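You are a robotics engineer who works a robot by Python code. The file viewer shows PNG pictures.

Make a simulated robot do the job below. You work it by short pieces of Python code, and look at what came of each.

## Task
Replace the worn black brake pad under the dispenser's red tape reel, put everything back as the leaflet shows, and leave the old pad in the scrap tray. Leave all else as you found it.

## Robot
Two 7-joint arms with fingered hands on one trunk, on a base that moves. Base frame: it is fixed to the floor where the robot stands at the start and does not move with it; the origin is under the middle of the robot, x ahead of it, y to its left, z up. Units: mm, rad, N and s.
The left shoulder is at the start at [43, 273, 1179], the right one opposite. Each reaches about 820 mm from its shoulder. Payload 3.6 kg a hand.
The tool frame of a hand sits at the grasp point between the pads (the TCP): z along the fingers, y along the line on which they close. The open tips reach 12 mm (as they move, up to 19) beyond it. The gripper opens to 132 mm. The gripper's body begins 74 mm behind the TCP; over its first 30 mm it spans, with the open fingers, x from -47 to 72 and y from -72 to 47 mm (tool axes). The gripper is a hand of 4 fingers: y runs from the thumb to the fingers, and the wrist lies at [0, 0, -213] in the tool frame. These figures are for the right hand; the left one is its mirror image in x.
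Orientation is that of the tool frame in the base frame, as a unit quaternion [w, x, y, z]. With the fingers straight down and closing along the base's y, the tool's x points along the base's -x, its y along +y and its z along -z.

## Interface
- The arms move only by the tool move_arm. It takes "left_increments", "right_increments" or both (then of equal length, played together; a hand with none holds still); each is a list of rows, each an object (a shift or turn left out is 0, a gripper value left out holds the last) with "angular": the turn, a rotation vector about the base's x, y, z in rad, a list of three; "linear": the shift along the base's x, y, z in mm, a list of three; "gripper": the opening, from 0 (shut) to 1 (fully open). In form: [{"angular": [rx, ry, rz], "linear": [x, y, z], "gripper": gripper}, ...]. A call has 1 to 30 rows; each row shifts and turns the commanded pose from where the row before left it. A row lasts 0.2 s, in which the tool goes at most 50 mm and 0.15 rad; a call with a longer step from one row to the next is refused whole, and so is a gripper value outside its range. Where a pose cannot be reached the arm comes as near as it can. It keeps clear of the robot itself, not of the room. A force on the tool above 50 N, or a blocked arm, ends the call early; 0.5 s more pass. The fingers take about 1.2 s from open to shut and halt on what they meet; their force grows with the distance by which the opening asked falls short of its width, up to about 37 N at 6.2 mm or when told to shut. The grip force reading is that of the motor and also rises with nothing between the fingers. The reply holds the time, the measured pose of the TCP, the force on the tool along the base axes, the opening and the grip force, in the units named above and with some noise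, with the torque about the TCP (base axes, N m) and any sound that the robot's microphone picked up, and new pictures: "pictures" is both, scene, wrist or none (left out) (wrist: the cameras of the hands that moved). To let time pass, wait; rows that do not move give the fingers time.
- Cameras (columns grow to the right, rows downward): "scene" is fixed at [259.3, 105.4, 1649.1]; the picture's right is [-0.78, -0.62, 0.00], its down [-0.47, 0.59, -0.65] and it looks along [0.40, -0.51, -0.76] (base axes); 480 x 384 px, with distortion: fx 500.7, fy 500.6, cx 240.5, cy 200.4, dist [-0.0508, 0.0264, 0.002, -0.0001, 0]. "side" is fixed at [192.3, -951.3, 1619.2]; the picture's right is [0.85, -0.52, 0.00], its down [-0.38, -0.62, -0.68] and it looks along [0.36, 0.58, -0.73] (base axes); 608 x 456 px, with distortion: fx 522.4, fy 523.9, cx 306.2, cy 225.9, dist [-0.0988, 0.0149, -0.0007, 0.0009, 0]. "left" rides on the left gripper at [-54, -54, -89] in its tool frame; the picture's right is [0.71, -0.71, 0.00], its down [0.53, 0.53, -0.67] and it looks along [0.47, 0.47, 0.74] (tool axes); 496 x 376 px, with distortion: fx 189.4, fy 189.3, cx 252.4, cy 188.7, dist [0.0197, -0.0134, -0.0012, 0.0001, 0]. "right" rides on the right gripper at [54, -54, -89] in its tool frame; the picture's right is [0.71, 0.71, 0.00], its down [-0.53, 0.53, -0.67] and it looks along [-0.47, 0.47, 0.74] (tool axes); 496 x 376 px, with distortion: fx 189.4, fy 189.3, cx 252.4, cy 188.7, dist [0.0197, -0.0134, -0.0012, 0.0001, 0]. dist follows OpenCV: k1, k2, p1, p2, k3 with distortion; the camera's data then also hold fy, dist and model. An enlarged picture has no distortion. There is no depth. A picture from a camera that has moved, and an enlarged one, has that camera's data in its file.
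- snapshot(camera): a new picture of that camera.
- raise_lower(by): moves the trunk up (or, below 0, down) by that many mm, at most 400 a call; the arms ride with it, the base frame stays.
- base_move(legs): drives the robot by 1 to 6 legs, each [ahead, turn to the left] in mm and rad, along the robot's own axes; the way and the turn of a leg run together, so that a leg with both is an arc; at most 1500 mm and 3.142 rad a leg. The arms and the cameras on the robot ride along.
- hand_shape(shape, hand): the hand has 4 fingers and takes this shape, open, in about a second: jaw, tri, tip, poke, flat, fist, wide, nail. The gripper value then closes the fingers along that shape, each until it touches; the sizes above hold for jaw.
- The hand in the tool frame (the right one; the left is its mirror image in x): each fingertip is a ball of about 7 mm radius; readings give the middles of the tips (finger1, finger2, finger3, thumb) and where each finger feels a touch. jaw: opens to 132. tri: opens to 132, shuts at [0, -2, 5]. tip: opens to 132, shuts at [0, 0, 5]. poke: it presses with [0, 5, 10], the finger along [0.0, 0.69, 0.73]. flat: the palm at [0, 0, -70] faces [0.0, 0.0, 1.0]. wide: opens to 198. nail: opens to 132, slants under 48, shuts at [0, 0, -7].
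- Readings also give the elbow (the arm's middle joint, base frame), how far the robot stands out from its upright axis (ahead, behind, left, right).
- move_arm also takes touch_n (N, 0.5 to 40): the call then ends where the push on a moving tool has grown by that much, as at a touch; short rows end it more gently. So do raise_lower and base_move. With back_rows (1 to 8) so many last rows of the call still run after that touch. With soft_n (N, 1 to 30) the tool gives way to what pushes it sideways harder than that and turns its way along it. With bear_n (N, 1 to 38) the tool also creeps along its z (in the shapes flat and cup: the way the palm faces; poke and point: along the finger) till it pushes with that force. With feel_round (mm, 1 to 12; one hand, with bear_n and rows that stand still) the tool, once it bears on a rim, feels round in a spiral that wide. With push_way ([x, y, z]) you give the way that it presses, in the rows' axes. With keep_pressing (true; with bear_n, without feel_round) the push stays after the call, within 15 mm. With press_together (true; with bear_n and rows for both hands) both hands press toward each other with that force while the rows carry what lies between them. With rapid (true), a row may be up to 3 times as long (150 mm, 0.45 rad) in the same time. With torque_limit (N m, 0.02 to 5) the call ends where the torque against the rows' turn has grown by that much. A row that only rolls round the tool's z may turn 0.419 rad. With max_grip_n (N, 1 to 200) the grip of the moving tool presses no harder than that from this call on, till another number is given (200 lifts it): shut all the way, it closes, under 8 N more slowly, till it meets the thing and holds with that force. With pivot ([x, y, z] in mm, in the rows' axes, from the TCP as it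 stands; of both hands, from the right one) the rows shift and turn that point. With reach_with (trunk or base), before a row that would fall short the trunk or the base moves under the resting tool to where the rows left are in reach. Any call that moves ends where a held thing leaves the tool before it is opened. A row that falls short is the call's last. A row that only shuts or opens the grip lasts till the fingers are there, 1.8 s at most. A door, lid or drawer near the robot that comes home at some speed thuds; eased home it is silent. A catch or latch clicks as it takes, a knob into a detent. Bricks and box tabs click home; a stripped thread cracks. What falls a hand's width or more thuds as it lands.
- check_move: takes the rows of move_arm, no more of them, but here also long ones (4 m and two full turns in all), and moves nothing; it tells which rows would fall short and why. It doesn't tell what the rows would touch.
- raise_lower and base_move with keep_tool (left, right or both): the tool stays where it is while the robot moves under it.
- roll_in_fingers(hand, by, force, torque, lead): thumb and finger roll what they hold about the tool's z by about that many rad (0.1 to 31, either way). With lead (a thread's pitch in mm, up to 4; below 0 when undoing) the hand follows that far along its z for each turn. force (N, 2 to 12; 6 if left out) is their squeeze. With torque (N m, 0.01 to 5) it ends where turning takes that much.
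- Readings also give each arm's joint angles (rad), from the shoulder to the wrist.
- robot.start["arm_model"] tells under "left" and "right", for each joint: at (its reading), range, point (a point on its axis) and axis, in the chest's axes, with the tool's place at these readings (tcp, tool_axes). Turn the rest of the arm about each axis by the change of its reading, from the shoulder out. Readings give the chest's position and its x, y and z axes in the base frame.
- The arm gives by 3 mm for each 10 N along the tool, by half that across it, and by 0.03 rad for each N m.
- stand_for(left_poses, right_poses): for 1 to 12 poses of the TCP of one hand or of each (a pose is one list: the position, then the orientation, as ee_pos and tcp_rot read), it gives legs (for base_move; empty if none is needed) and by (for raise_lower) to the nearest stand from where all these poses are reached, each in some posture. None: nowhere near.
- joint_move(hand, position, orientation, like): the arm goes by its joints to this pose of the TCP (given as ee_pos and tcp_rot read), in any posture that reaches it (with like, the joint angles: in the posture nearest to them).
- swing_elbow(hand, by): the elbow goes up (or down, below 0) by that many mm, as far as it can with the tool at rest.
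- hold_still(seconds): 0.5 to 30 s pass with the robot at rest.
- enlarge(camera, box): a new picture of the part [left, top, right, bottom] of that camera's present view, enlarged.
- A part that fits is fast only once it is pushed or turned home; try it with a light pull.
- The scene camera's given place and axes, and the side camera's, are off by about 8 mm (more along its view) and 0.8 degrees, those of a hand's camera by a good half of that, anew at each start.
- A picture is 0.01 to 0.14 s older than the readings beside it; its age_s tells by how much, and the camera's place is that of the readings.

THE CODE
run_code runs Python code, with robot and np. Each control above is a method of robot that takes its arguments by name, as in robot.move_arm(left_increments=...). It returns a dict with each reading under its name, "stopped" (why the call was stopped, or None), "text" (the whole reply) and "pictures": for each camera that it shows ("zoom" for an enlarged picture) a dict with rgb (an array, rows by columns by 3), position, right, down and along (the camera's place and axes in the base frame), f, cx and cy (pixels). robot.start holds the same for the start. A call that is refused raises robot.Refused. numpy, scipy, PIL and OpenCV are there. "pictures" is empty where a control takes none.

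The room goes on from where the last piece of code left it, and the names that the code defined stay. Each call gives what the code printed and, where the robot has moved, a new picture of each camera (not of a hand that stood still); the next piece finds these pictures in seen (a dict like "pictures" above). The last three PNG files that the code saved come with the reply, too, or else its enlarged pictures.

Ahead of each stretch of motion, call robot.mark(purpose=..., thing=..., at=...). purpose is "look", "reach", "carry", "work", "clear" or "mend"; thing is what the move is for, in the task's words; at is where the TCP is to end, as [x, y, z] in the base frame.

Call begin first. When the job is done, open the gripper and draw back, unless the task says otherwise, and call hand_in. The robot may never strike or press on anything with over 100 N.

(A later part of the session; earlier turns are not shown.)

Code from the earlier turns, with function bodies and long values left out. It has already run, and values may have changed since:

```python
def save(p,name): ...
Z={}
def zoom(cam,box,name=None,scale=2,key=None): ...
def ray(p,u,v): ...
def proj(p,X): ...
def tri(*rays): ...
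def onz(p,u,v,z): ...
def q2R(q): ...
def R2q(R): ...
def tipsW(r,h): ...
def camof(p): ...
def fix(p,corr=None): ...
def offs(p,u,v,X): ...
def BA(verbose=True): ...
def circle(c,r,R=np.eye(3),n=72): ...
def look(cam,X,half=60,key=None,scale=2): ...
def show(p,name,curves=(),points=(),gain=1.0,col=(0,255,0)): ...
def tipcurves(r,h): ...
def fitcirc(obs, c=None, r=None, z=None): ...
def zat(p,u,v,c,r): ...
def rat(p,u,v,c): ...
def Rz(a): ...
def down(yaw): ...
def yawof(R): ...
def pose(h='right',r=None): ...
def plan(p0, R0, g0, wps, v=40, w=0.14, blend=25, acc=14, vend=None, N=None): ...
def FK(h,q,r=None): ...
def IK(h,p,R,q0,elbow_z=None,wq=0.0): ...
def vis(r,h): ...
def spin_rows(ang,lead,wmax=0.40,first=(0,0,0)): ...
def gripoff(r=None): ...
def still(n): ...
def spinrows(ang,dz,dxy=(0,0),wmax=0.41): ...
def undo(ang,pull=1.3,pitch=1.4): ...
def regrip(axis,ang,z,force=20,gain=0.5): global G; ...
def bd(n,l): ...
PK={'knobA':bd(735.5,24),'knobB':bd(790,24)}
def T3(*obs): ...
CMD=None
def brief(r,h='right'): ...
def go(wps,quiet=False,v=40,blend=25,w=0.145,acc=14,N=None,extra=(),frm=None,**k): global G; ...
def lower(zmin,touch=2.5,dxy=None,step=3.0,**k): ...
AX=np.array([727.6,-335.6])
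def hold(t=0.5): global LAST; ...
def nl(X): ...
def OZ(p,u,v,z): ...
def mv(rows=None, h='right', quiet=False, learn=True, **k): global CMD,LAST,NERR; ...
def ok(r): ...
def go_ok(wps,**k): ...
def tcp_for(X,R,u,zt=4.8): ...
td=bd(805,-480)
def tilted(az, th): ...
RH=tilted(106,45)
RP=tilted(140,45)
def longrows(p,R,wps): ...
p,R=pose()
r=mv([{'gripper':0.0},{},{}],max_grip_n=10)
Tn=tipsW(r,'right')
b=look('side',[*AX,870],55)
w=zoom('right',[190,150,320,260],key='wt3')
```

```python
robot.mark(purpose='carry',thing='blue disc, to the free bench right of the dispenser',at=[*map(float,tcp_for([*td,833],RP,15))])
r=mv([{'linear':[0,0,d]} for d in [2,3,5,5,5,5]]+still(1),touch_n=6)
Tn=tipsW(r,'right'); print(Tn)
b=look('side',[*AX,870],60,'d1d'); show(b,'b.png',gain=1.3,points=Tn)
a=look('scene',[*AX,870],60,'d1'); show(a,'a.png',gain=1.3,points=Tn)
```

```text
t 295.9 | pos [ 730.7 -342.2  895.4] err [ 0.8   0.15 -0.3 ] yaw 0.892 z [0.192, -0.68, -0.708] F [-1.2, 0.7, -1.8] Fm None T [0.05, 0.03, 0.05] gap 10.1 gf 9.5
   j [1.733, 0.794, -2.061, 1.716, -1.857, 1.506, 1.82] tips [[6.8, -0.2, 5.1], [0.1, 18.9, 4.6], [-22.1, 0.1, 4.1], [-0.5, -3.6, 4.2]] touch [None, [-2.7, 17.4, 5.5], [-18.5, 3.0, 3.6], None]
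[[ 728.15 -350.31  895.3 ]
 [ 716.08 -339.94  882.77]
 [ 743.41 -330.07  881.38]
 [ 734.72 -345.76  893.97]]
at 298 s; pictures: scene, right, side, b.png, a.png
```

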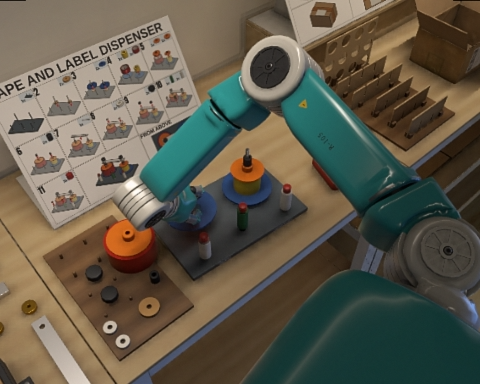

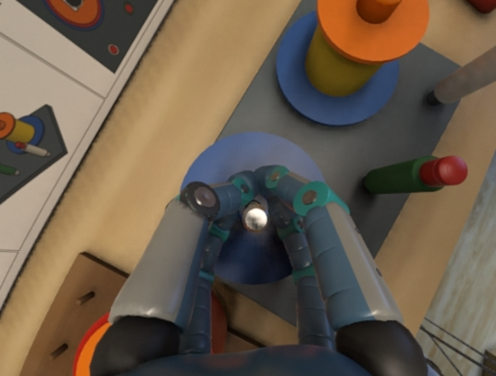

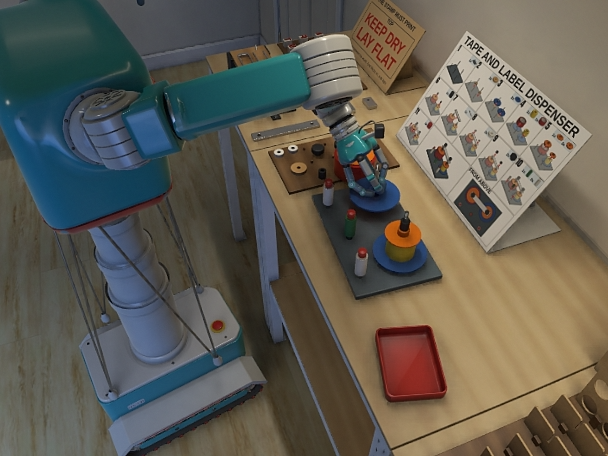

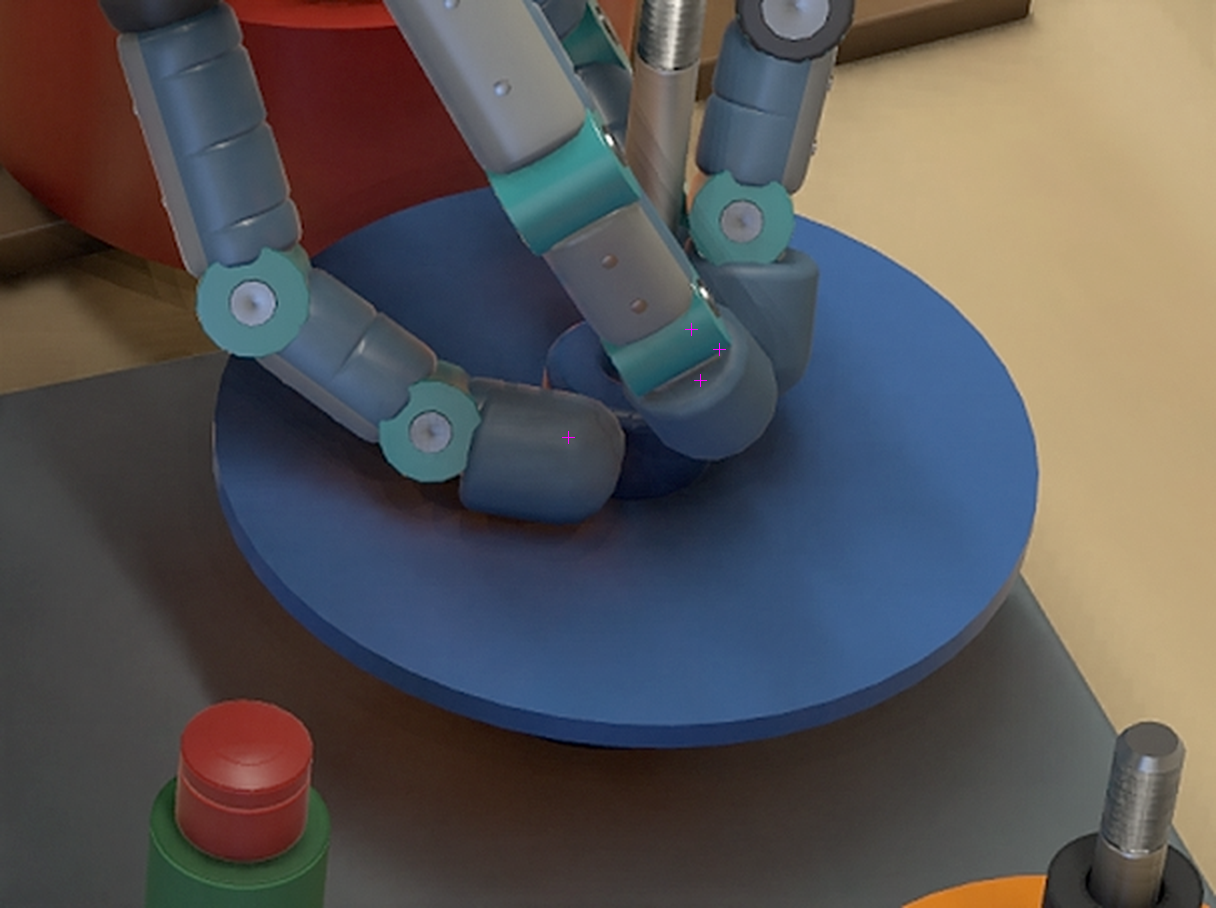

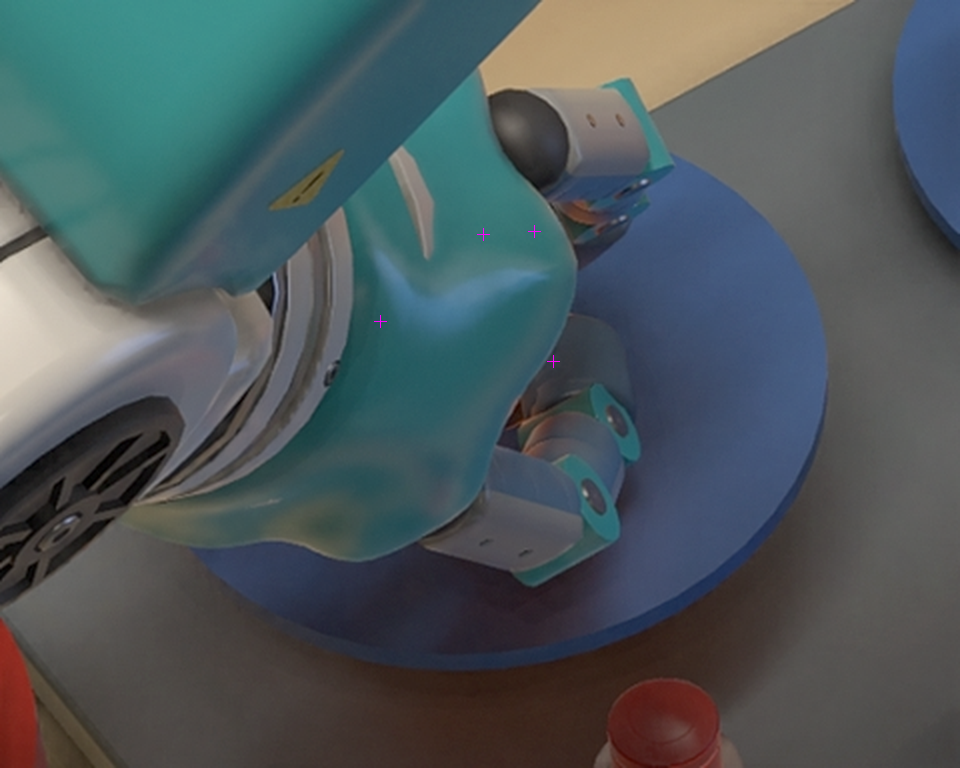

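```python
r=mv([{'linear':[0,0,5]}]*21,touch_n=6)
Tn=tipsW(r,'right'); print(Tn)
b=look('side',[*AX,915],110,'d2d'); show(b,'b.png',gain=1.3,points=Tn)
a=look('side',[*AX,838],35,'p0d'); show(a,'a.png',gain=1.8)
c=look('scene',[*AX,838],35,'p0'); show(c,'c.png',gain=1.8)
```

```text
t 305.3 | pos [ 729.9 -342.7 1001.2] err [-0.   -0.23  0.33] yaw 0.890 z [0.189, -0.681, -0.707] F [0.2, 0.5, 0.3] Fm None T [0.04, 0.0, 0.01] gap 10.4 gf 9.5
   j [1.934, 0.911, -2.012, 1.789, -1.728, 1.616, 1.686] tips [[6.8, -0.2, 5.1], [0.1, 18.9, 4.6], [-22.1, 0.1, 4.1], [-0.5, -3.6, 4.2]] touch [None, [-3.1, 16.2, 5.3], [-19.1, 3.4, 3.4], None]
[[ 727.33 -350.8  1001.11]
 [ 715.27 -340.42  988.58]
 [ 742.63 -330.61  987.16]
 [ 733.91 -346.27  999.77]]
at 309 s; pictures: scene, right, side, b.png, a.png, c.png
```

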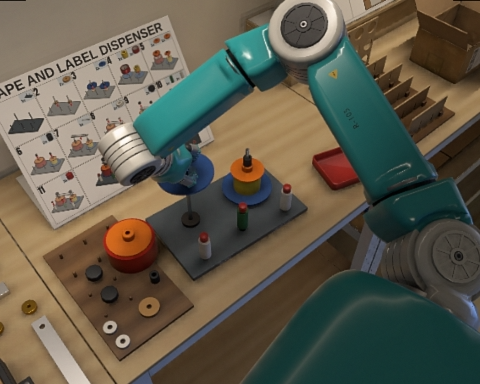

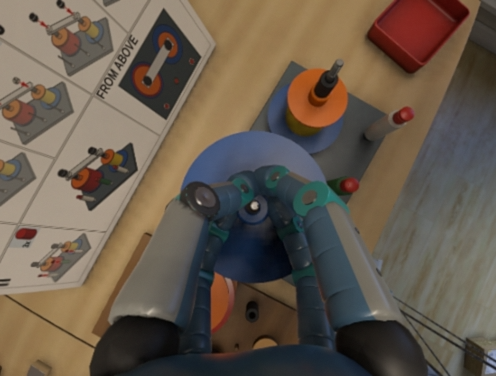

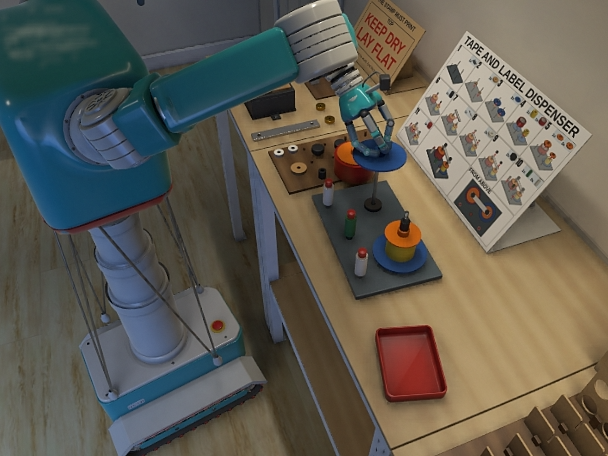

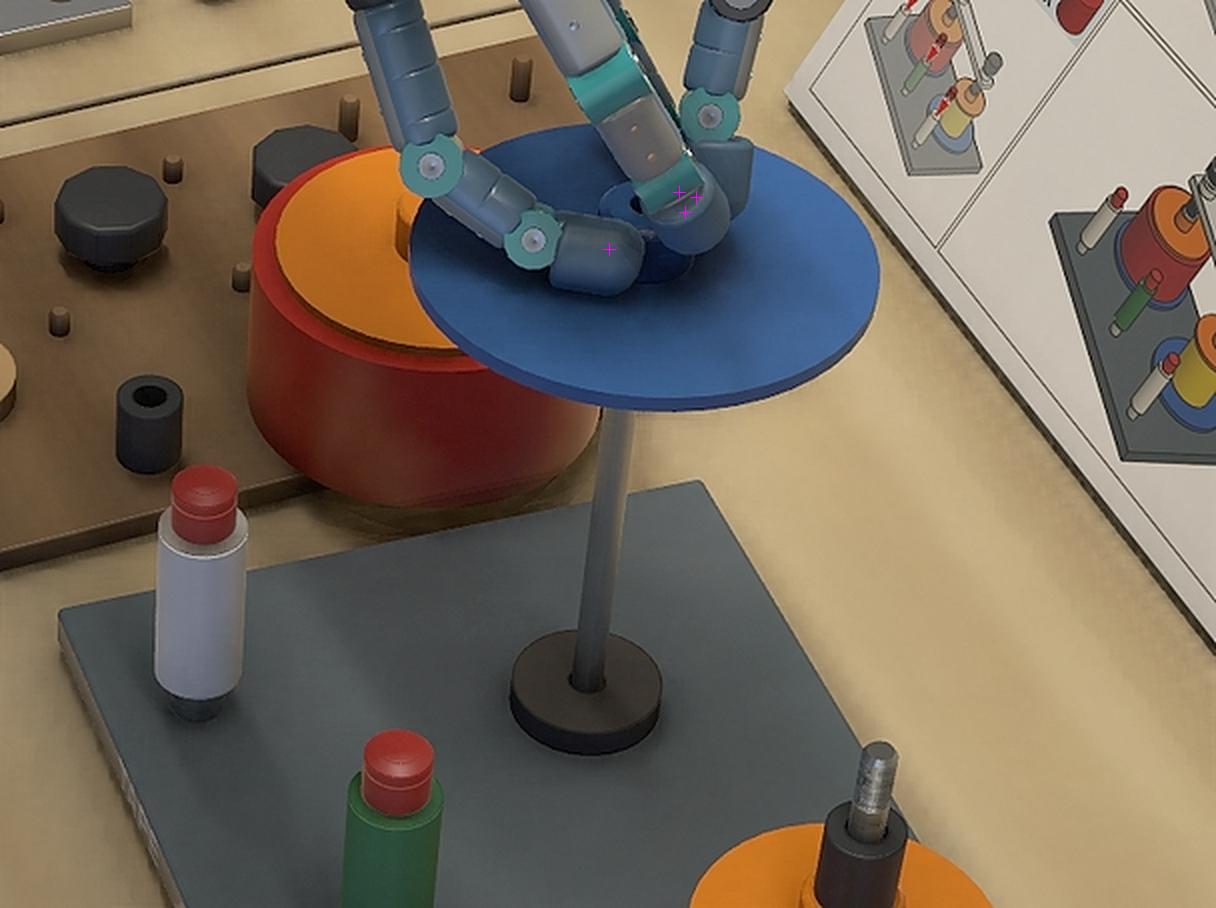

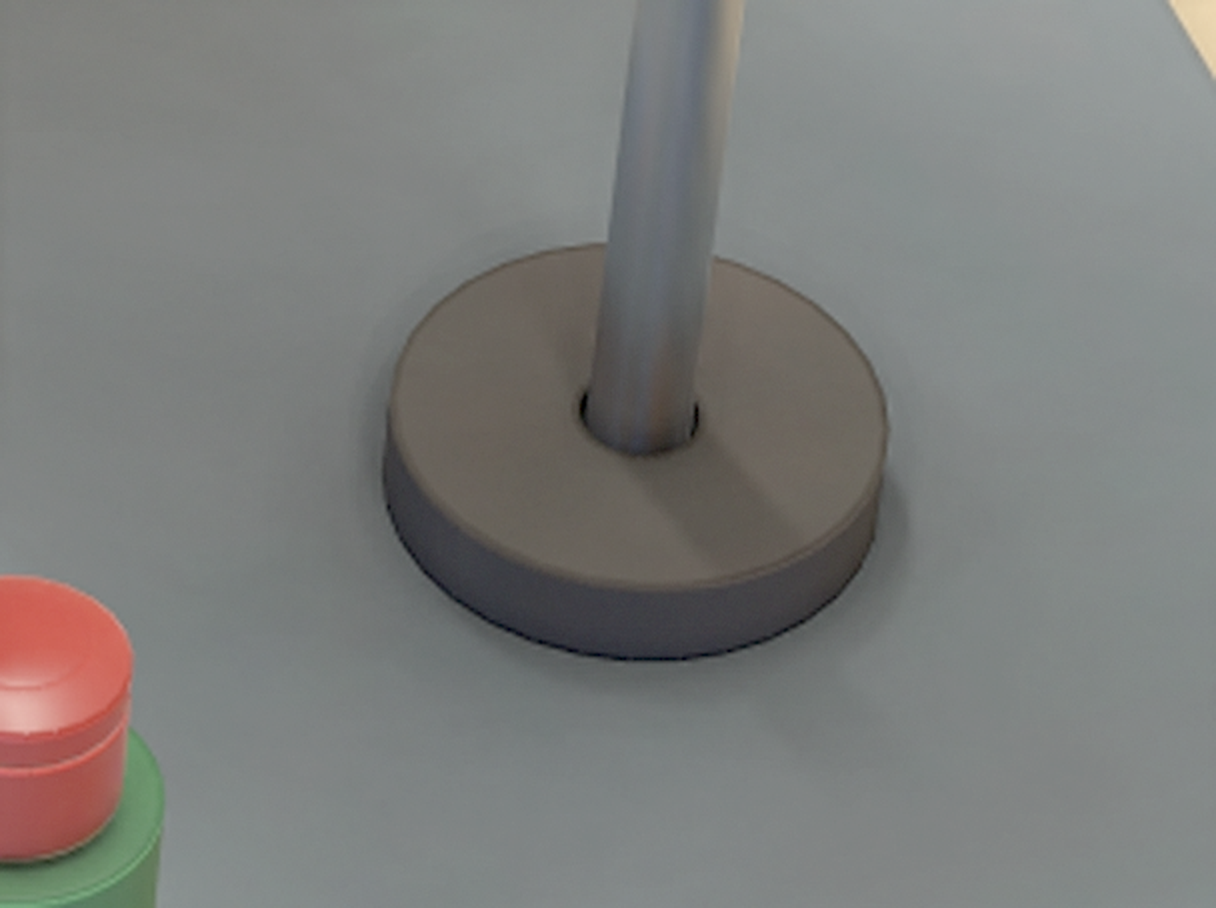

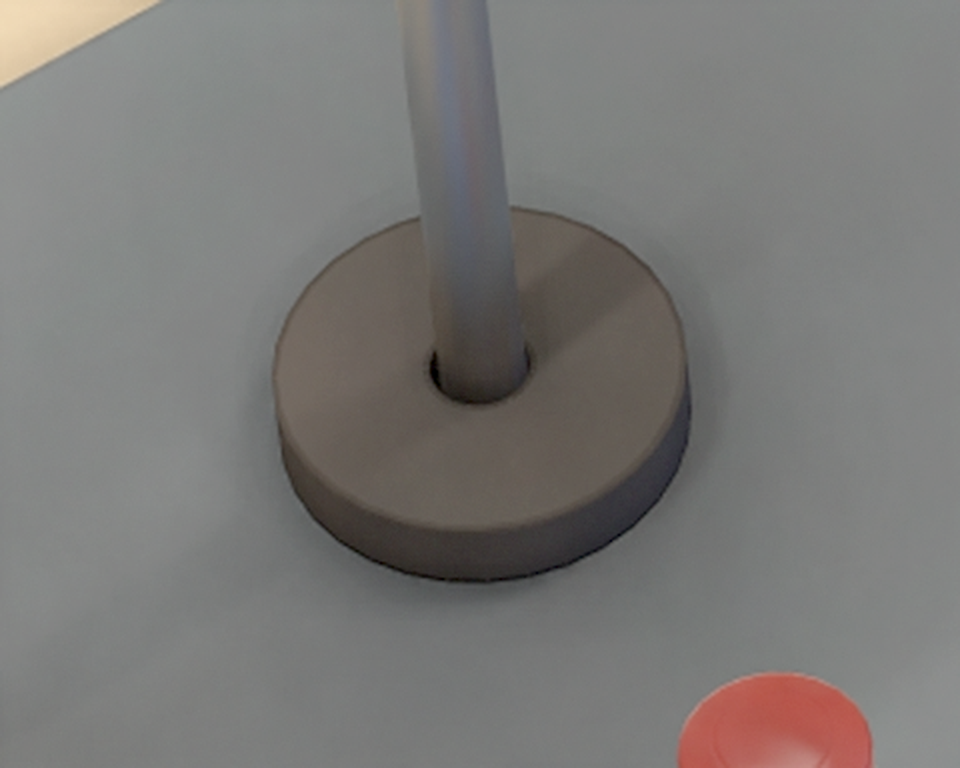

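```python
fitcirc.z0=841
print('old pad top',fitcirc([(Z['p0d'],389,410),(Z['p0d'],888,425),(Z['p0d'],645,590),(Z['p0d'],590,244),(Z['p0'],273,378),(Z['p0'],686,355),(Z['p0'],475,530),(Z['p0'],530,208)]))
print('bottom',zat(Z['p0d'],650,660,[727.8,-336],19.1),zat(Z['p0'],480,582,[727.8,-336],19.1))
fitcirc.z0=980
Xd,_,e_=fitcirc([(Z['d2d'],409,262),(Z['d2d'],880,268),(Z['d2d'],670,399),(Z['d2d'],570,126)],c=AX,r=53.9); print(Xd,e_)
p,R=pose(); offD=R.T@(Xd-p); print('disc top centre in tool',offD, 'below TCP',p[2]-Xd[2])
RP=Rz(np.radians(140-106))@CMD[1]
def at(X,R,off): return np.array(X)-R@off
r=ok(go([(at([*AX,992],CMD[1],offD),None),(at([td[0],td[1]+10,988],RP,offD),RP),(at([*td,840],RP,offD),None)],blend=[8,45],v=30,acc=10))
r=lower(pose()[0][2]-22,touch=2.5)
b=look('side',[*td,840],75); show(b,'b.png',gain=1.3,points=tipsW(r,'right'))
```

```text
old pad top (array([ 728.68, -335.9 ,  842.11]), np.float64(18.98), array([ 0.1, -0.1,  0.2,  0.1, -0.1, -0.2, -0.1,  0.1]))
bottom 835.1631807949518 835.2850044524164
[ 727.6  -335.6   978.18] [-1.4  1.8 -3.2 -3.4]
disc top centre in tool [-15.07  15.41  11.  ] below TCP 23.02394170655998
t 314.4 | pos [ 706.6 -627.   863.3] err [-0.3  -0.28  0.21] yaw 1.484 z [0.539, -0.456, -0.708] F [0.7, 0.5, 0.2] Fm None T [-0.02, 0.01, 0.0] gap 10.3 gf 10.1
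   j [1.408, 1.585, -2.08, 1.742, -2.616, 0.696, 1.169] tips [[6.8, -0.2, 5.1], [0.1, 18.9, 4.6], [-22.5, -0.3, 4.8], [-0.5, -3.6, 4.2]] touch [None, [-2.0, 15.5, 5.4], [-18.9, 3.0, 4.2], None]
t 316.9 | pos [ 706.7 -626.3  846. ] err [0. 0. 0.] yaw 1.484 z [0.542, -0.454, -0.708] F [0.2, -0.3, 2.1] Fm None T [0.08, -0.02, 0.01] gap 10.3 gf 10.2
   j [1.356, 1.552, -2.063, 1.716, -2.66, 0.686, 1.223] tips [[6.8, -0.2, 5.1], [0.1, 18.9, 4.6], [-22.3, 0.0, 3.8], [-0.5, -3.6, 4.2]] touch [None, [-2.2, 16.3, 6.1], [-18.9, 2.8, 5.9], None]
   STOP stopped in row 8 (right hand): the force on the tool changed by as much as was asked; the commanded pose now lies on the row's line, as far along as the tool got
at 318 s; pictures: scene, right, side, b.png
```

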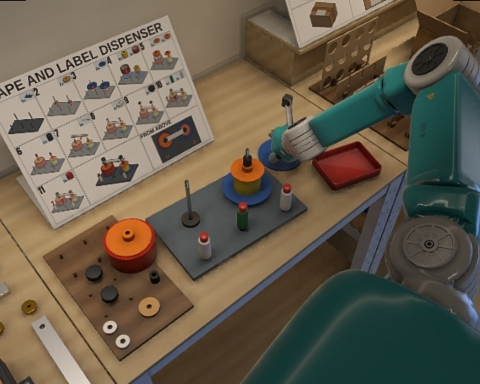

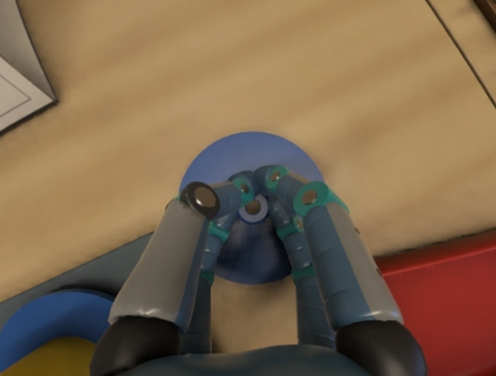

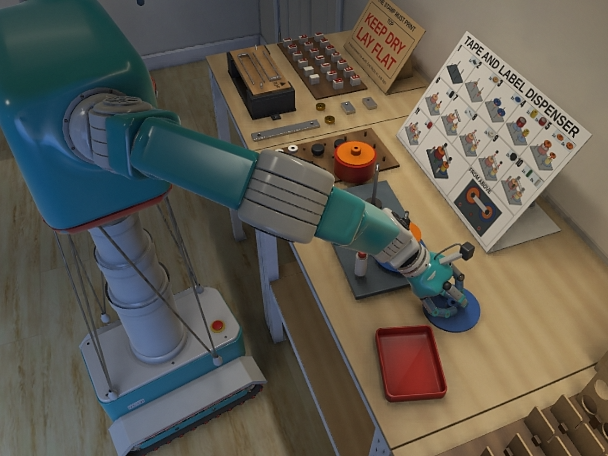

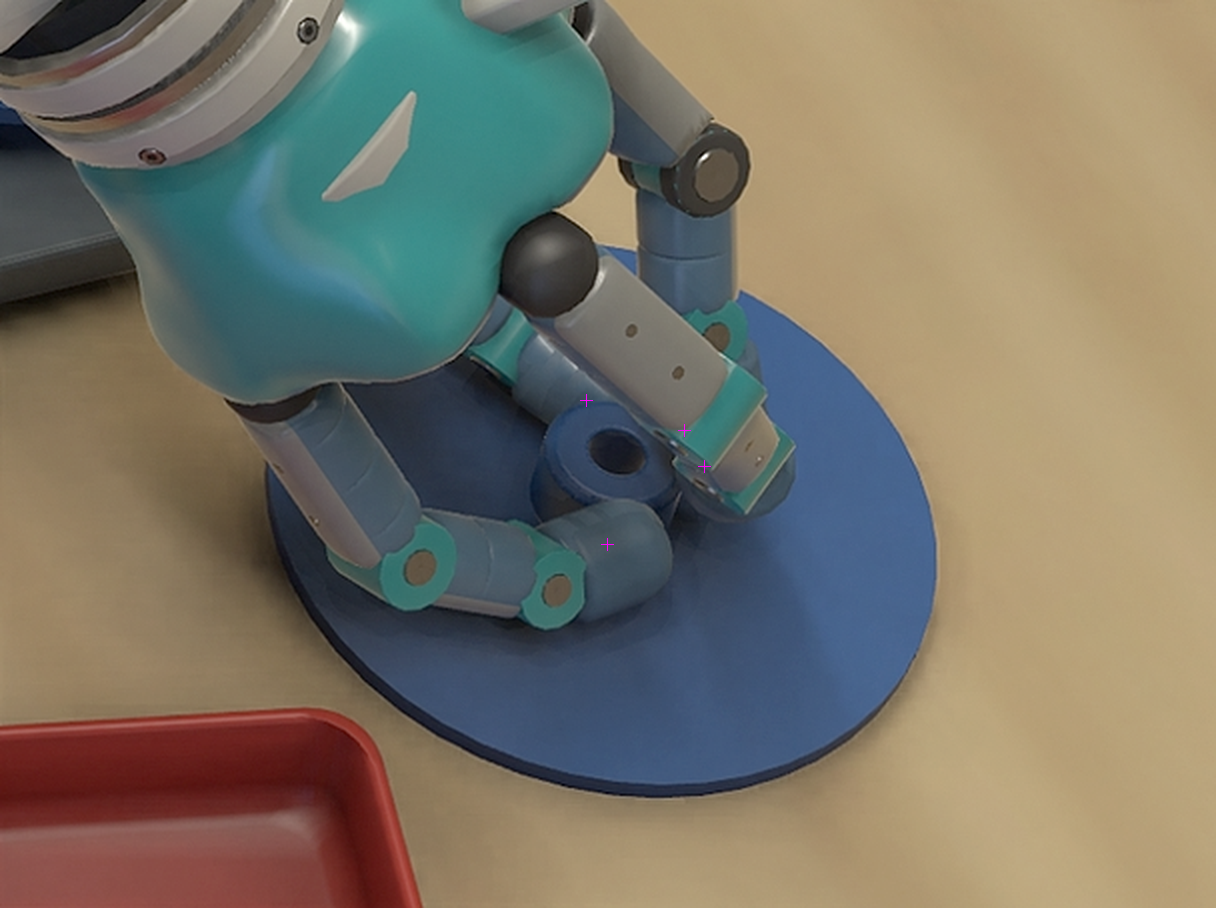

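```python
p,R=pose(); PK['disc_tcp']=(p.copy(),R.copy())
robot.mark(purpose='clear',thing='blue disc on the bench',at=[float(p[0]),float(p[1]),900])
r=mv([{'gripper':44/132,'linear':[0,0,1.5]},{},{}]); G=44/132
RQ=tilted(106,49); PX=np.array([728.0,-335.8])
robot.mark(purpose='reach',thing='worn black brake pad',at=[*map(float,tcp_for([*PX,841],RQ,24.5))])
r=go_ok([([p[0],p[1],890],None),([p[0],p[1]+10,1015],None,60/132),(tcp_for([*PX,1000],RQ,24.5),RQ,66/132),(tcp_for([*PX,900],RQ,24.5),None,None,22)],blend=[10,45,20])
r=ok(go([(tcp_for([*PX,855],RQ,24.5),None)],v=5,acc=5,touch_n=4))
Tn=tipsW(r,'right'); print(Tn)
b=look('side',[*AX,895],85); show(b,'b.png',gain=1.3,points=Tn)
w=zoom('right',[170,130,340,280],key='wt4'); show(w,'c.png',gain=1.5)
a=look('scene',[*td,830],70,'discP'); show(a,'a.png',gain=1.3)
```

```text
t 320.2 | pos [ 706.3 -627.9  848.9] err [-0.4 -1.6  1.4] yaw 1.485 z [0.539, -0.457, -0.707] F [0.2, -0.4, 2.6] Fm [0.15, -0.22, 1.32] T [0.02, 0.04, 0.02] gap 42.6 gf 0.1
   j [1.361, 1.555, -2.063, 1.717, -2.653, 0.689, 1.215] tips [[30.0, 0.1, 5.5], [-0.6, 27.8, 4.9], [-27.8, -0.5, 4.9], [0.0, -28.2, 6.1]] touch [None, [-3.9, 32.6, 8.5], [-33.2, 4.6, 9.0], None]
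t 324.8 | pos [ 731.6 -350.2  921.6] err [ 0.08 -1.22 -0.02] yaw 0.860 z [0.204, -0.727, -0.656] F [-0.2, 0.6, 0.2] Fm None T [0.01, 0.01, 0.04] gap 65.6 gf 0.1
   j [1.696, 0.841, -1.944, 1.742, -1.925, 1.665, 1.778] tips [[38.7, -0.3, 4.8], [-0.1, 38.2, 5.2], [-39.4, 0.2, 4.7], [0.4, -40.1, 4.7]] touch None
t 327.2 | pos [ 732.1 -347.5  877.6] err [0.45 0.18 0.64] yaw 0.860 z [0.202, -0.728, -0.655] F [0.7, 0.1, -0.5] Fm None T [0.0, -0.01, 0.01] gap 65.6 gf 0.0
   j [1.611, 0.782, -1.963, 1.677, -1.977, 1.623, 1.815] tips [[38.7, -0.3, 4.8], [-0.1, 38.2, 5.2], [-39.4, 0.2, 4.7], [0.4, -40.1, 4.7]] touch None
[[ 712.05 -375.74  895.52]
 [ 702.23 -341.65  853.94]
 [ 754.53 -325.76  853.13]
 [ 765.35 -361.23  895.94]]
at 327 s; pictures: scene, right, side, b.png, c.png, a.png
```

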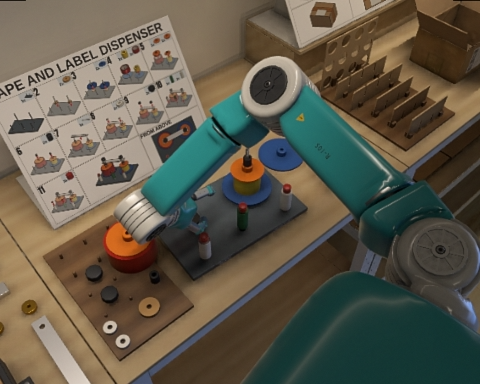

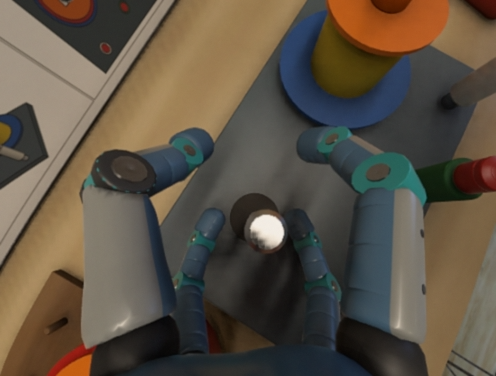

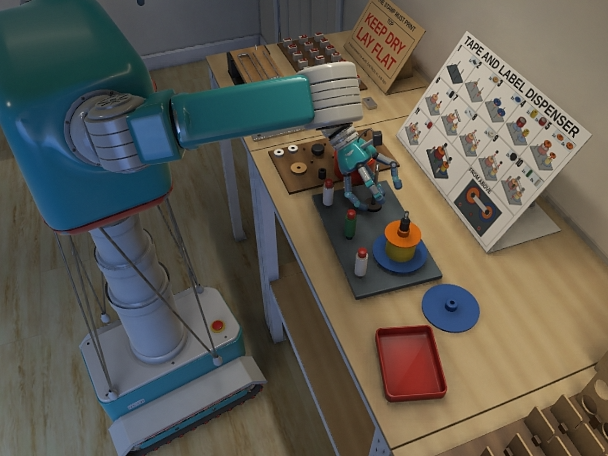

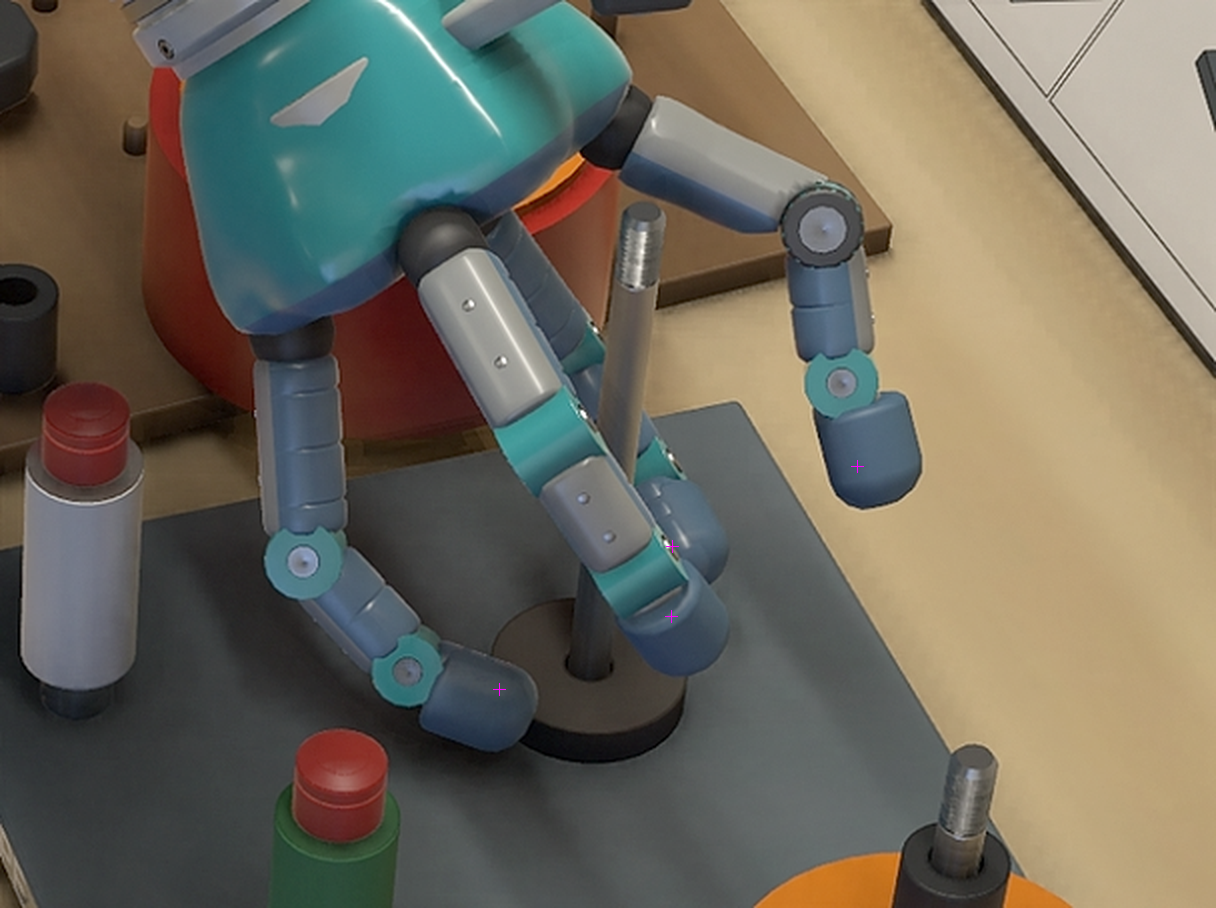

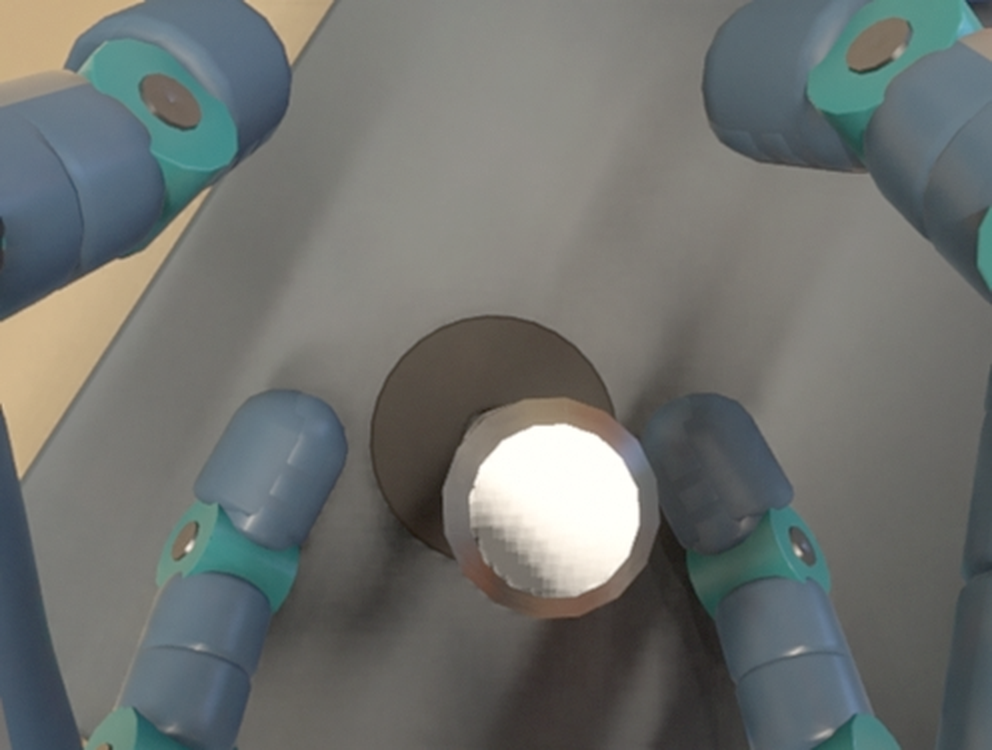

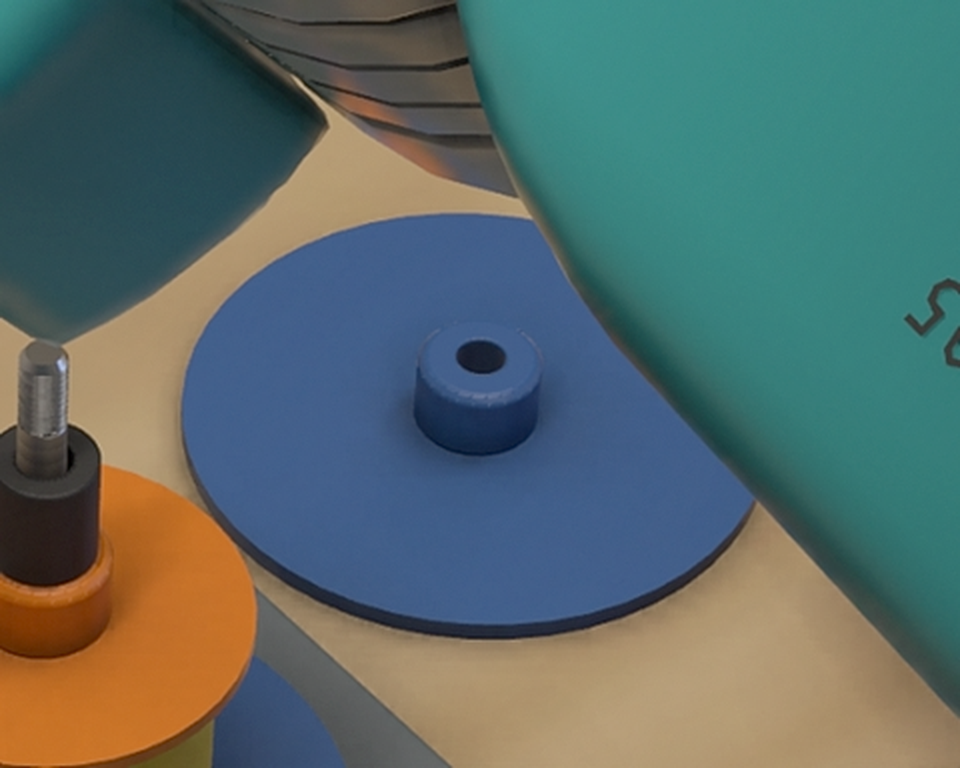

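```python
p,R=pose(); e106=np.array([np.cos(np.radians(106)),np.sin(np.radians(106))])
r=lower(p[2]-17,touch=4.0,step=2.2,dxy=e106*1.3)
Tn=tipsW(r,'right'); print(Tn)
b=look('side',[*AX,845],40); show(b,'b.png',gain=1.5,points=Tn)
w=zoom('right',[185,165,325,275],key='wt4'); show(w,'c.png',gain=1.5)
```

```text
t 329.4 | pos [ 731.6 -347.5  863.5] err [0. 0. 0.] yaw 0.861 z [0.204, -0.726, -0.657] F [0.1, 1.2, 1.5] Fm None T [0.06, 0.0, -0.02] gap 65.7 gf 0.1
   j [1.588, 0.764, -1.965, 1.66, -1.991, 1.613, 1.827] tips [[38.7, -0.3, 4.8], [-0.1, 38.2, 5.2], [-37.8, -0.3, 4.9], [0.4, -40.1, 4.7]] touch [None, [-4.1, 42.7, 8.7], [-44.1, 3.9, 7.9], None]
   STOP stopped in row 8 (right hand): the force on the tool changed by as much as was asked; the commanded pose now lies on the row's line, as far along as the tool got
[[ 711.52 -375.83  881.25]
 [ 701.78 -341.56  839.8 ]
 [ 753.64 -326.94  840.17]
 [ 764.81 -361.3   881.86]]
at 329 s; pictures: scene, right, side, b.png, c.png
```

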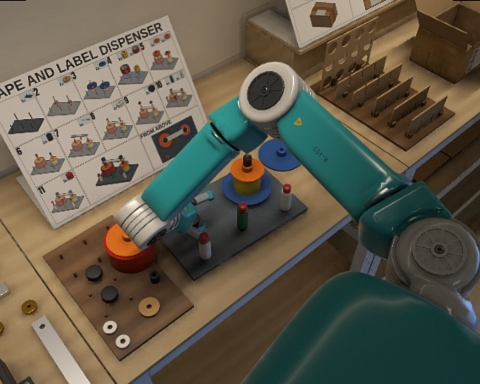

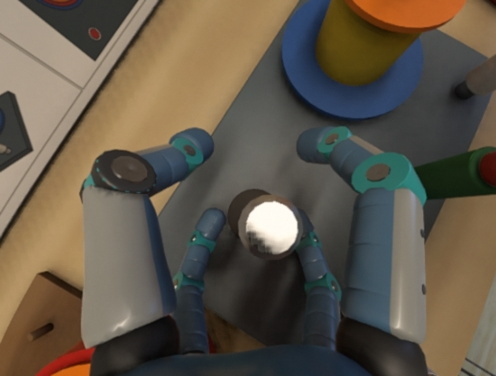

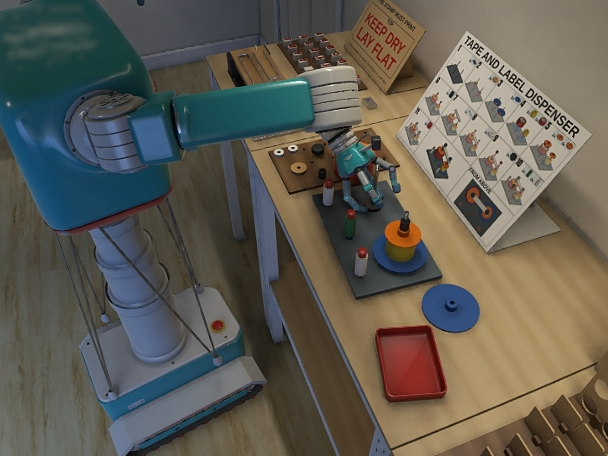

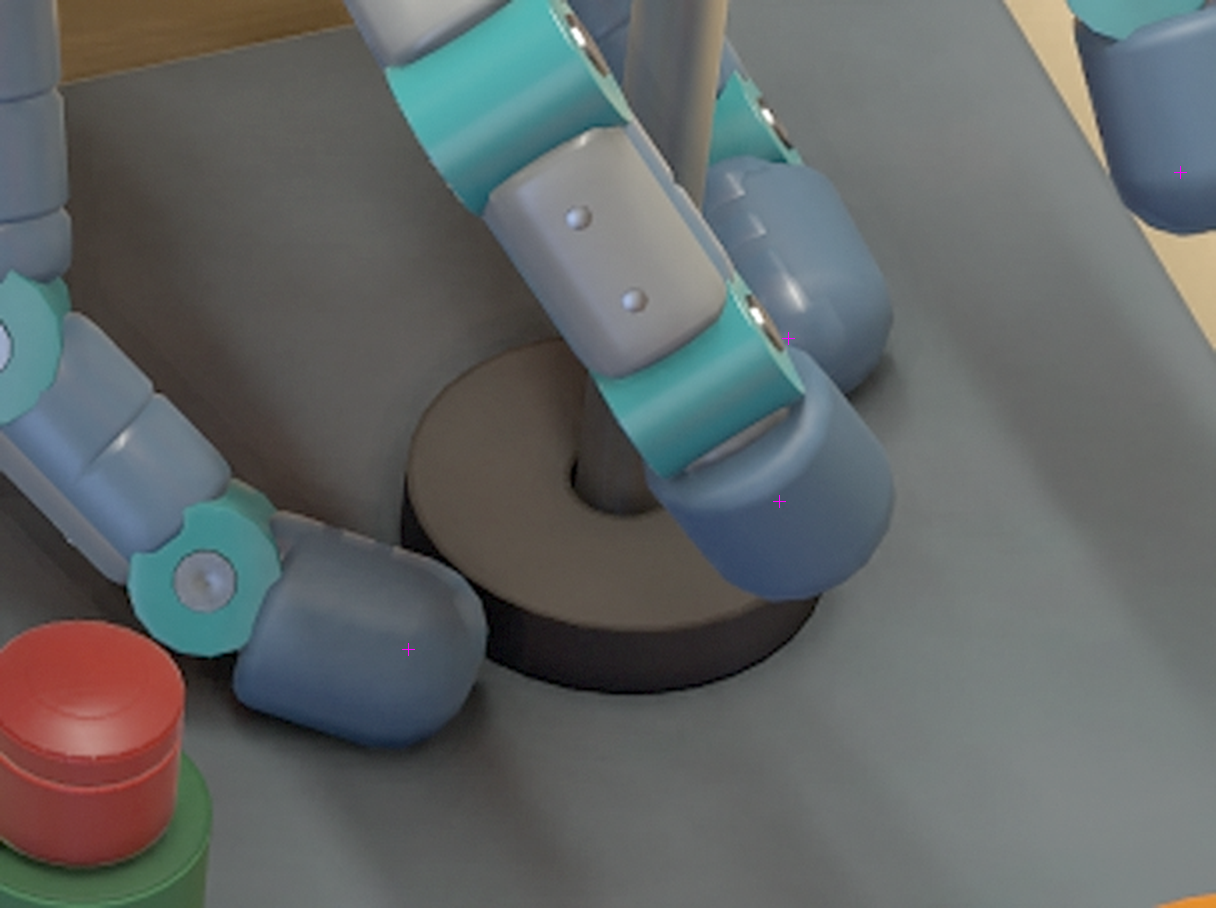

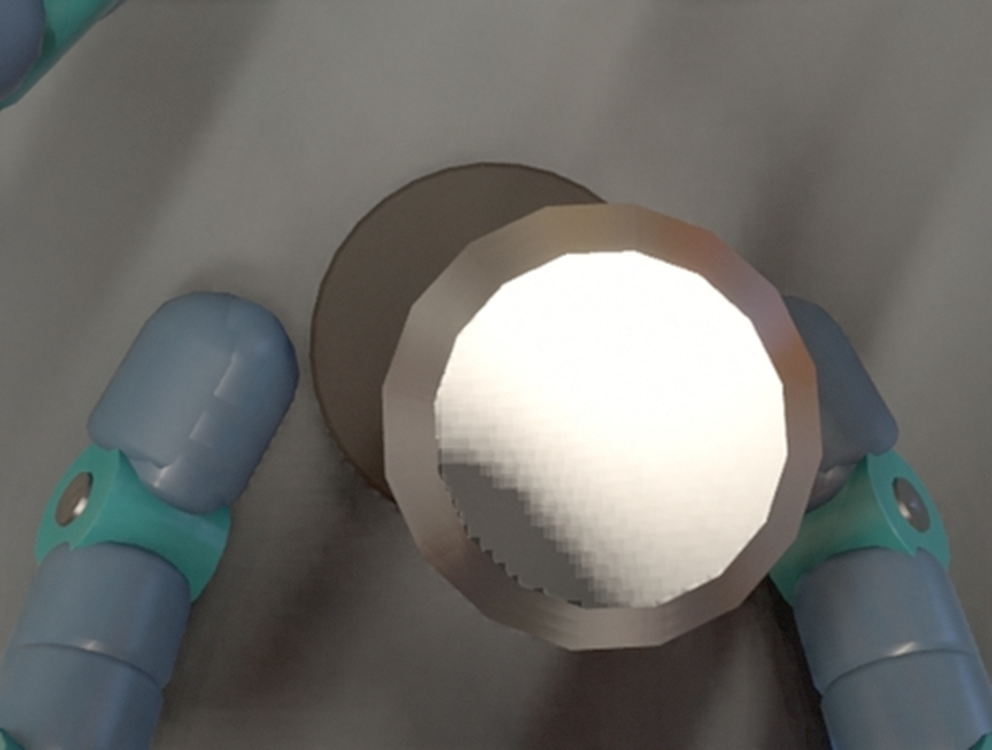

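```python
r=mv([{},{},{'gripper':0.0},{}],max_grip_n=9,bear_n=4,push_way=[0,0,-1]); G=0.0
Tn=tipsW(r,'right'); print(Tn)
b=look('side',[*AX,845],40); show(b,'b.png',gain=1.5,points=Tn)
w=zoom('right',[185,165,325,275],key='wt4'); show(w,'c.png',gain=1.5)
```

```text
t 335.1 | pos [ 731.4 -347.6  863.2] err [0. 0. 0.] yaw 0.862 z [0.205, -0.726, -0.656] F [-2.4, -1.0, 1.9] Fm [-0.65, -0.27, 1.31] T [-0.02, 0.0, 0.03] gap 17.2 gf 9.1
   j [1.587, 0.763, -1.965, 1.66, -1.991, 1.613, 1.827] tips [[7.0, -1.0, 5.3], [-0.4, 29.4, 5.8], [-28.8, 0.3, 5.4], [0.2, -4.2, 4.3]] touch [None, [-3.1, 27.7, 7.2], [-28.4, 3.8, 9.7], None]
[[ 729.45 -356.18  864.01]
 [ 708.99 -344.19  843.6 ]
 [ 748.08 -333.01  844.03]
 [ 735.57 -351.9   862.71]]
at 337 s; pictures: scene, right, side, b.png, c.png
```

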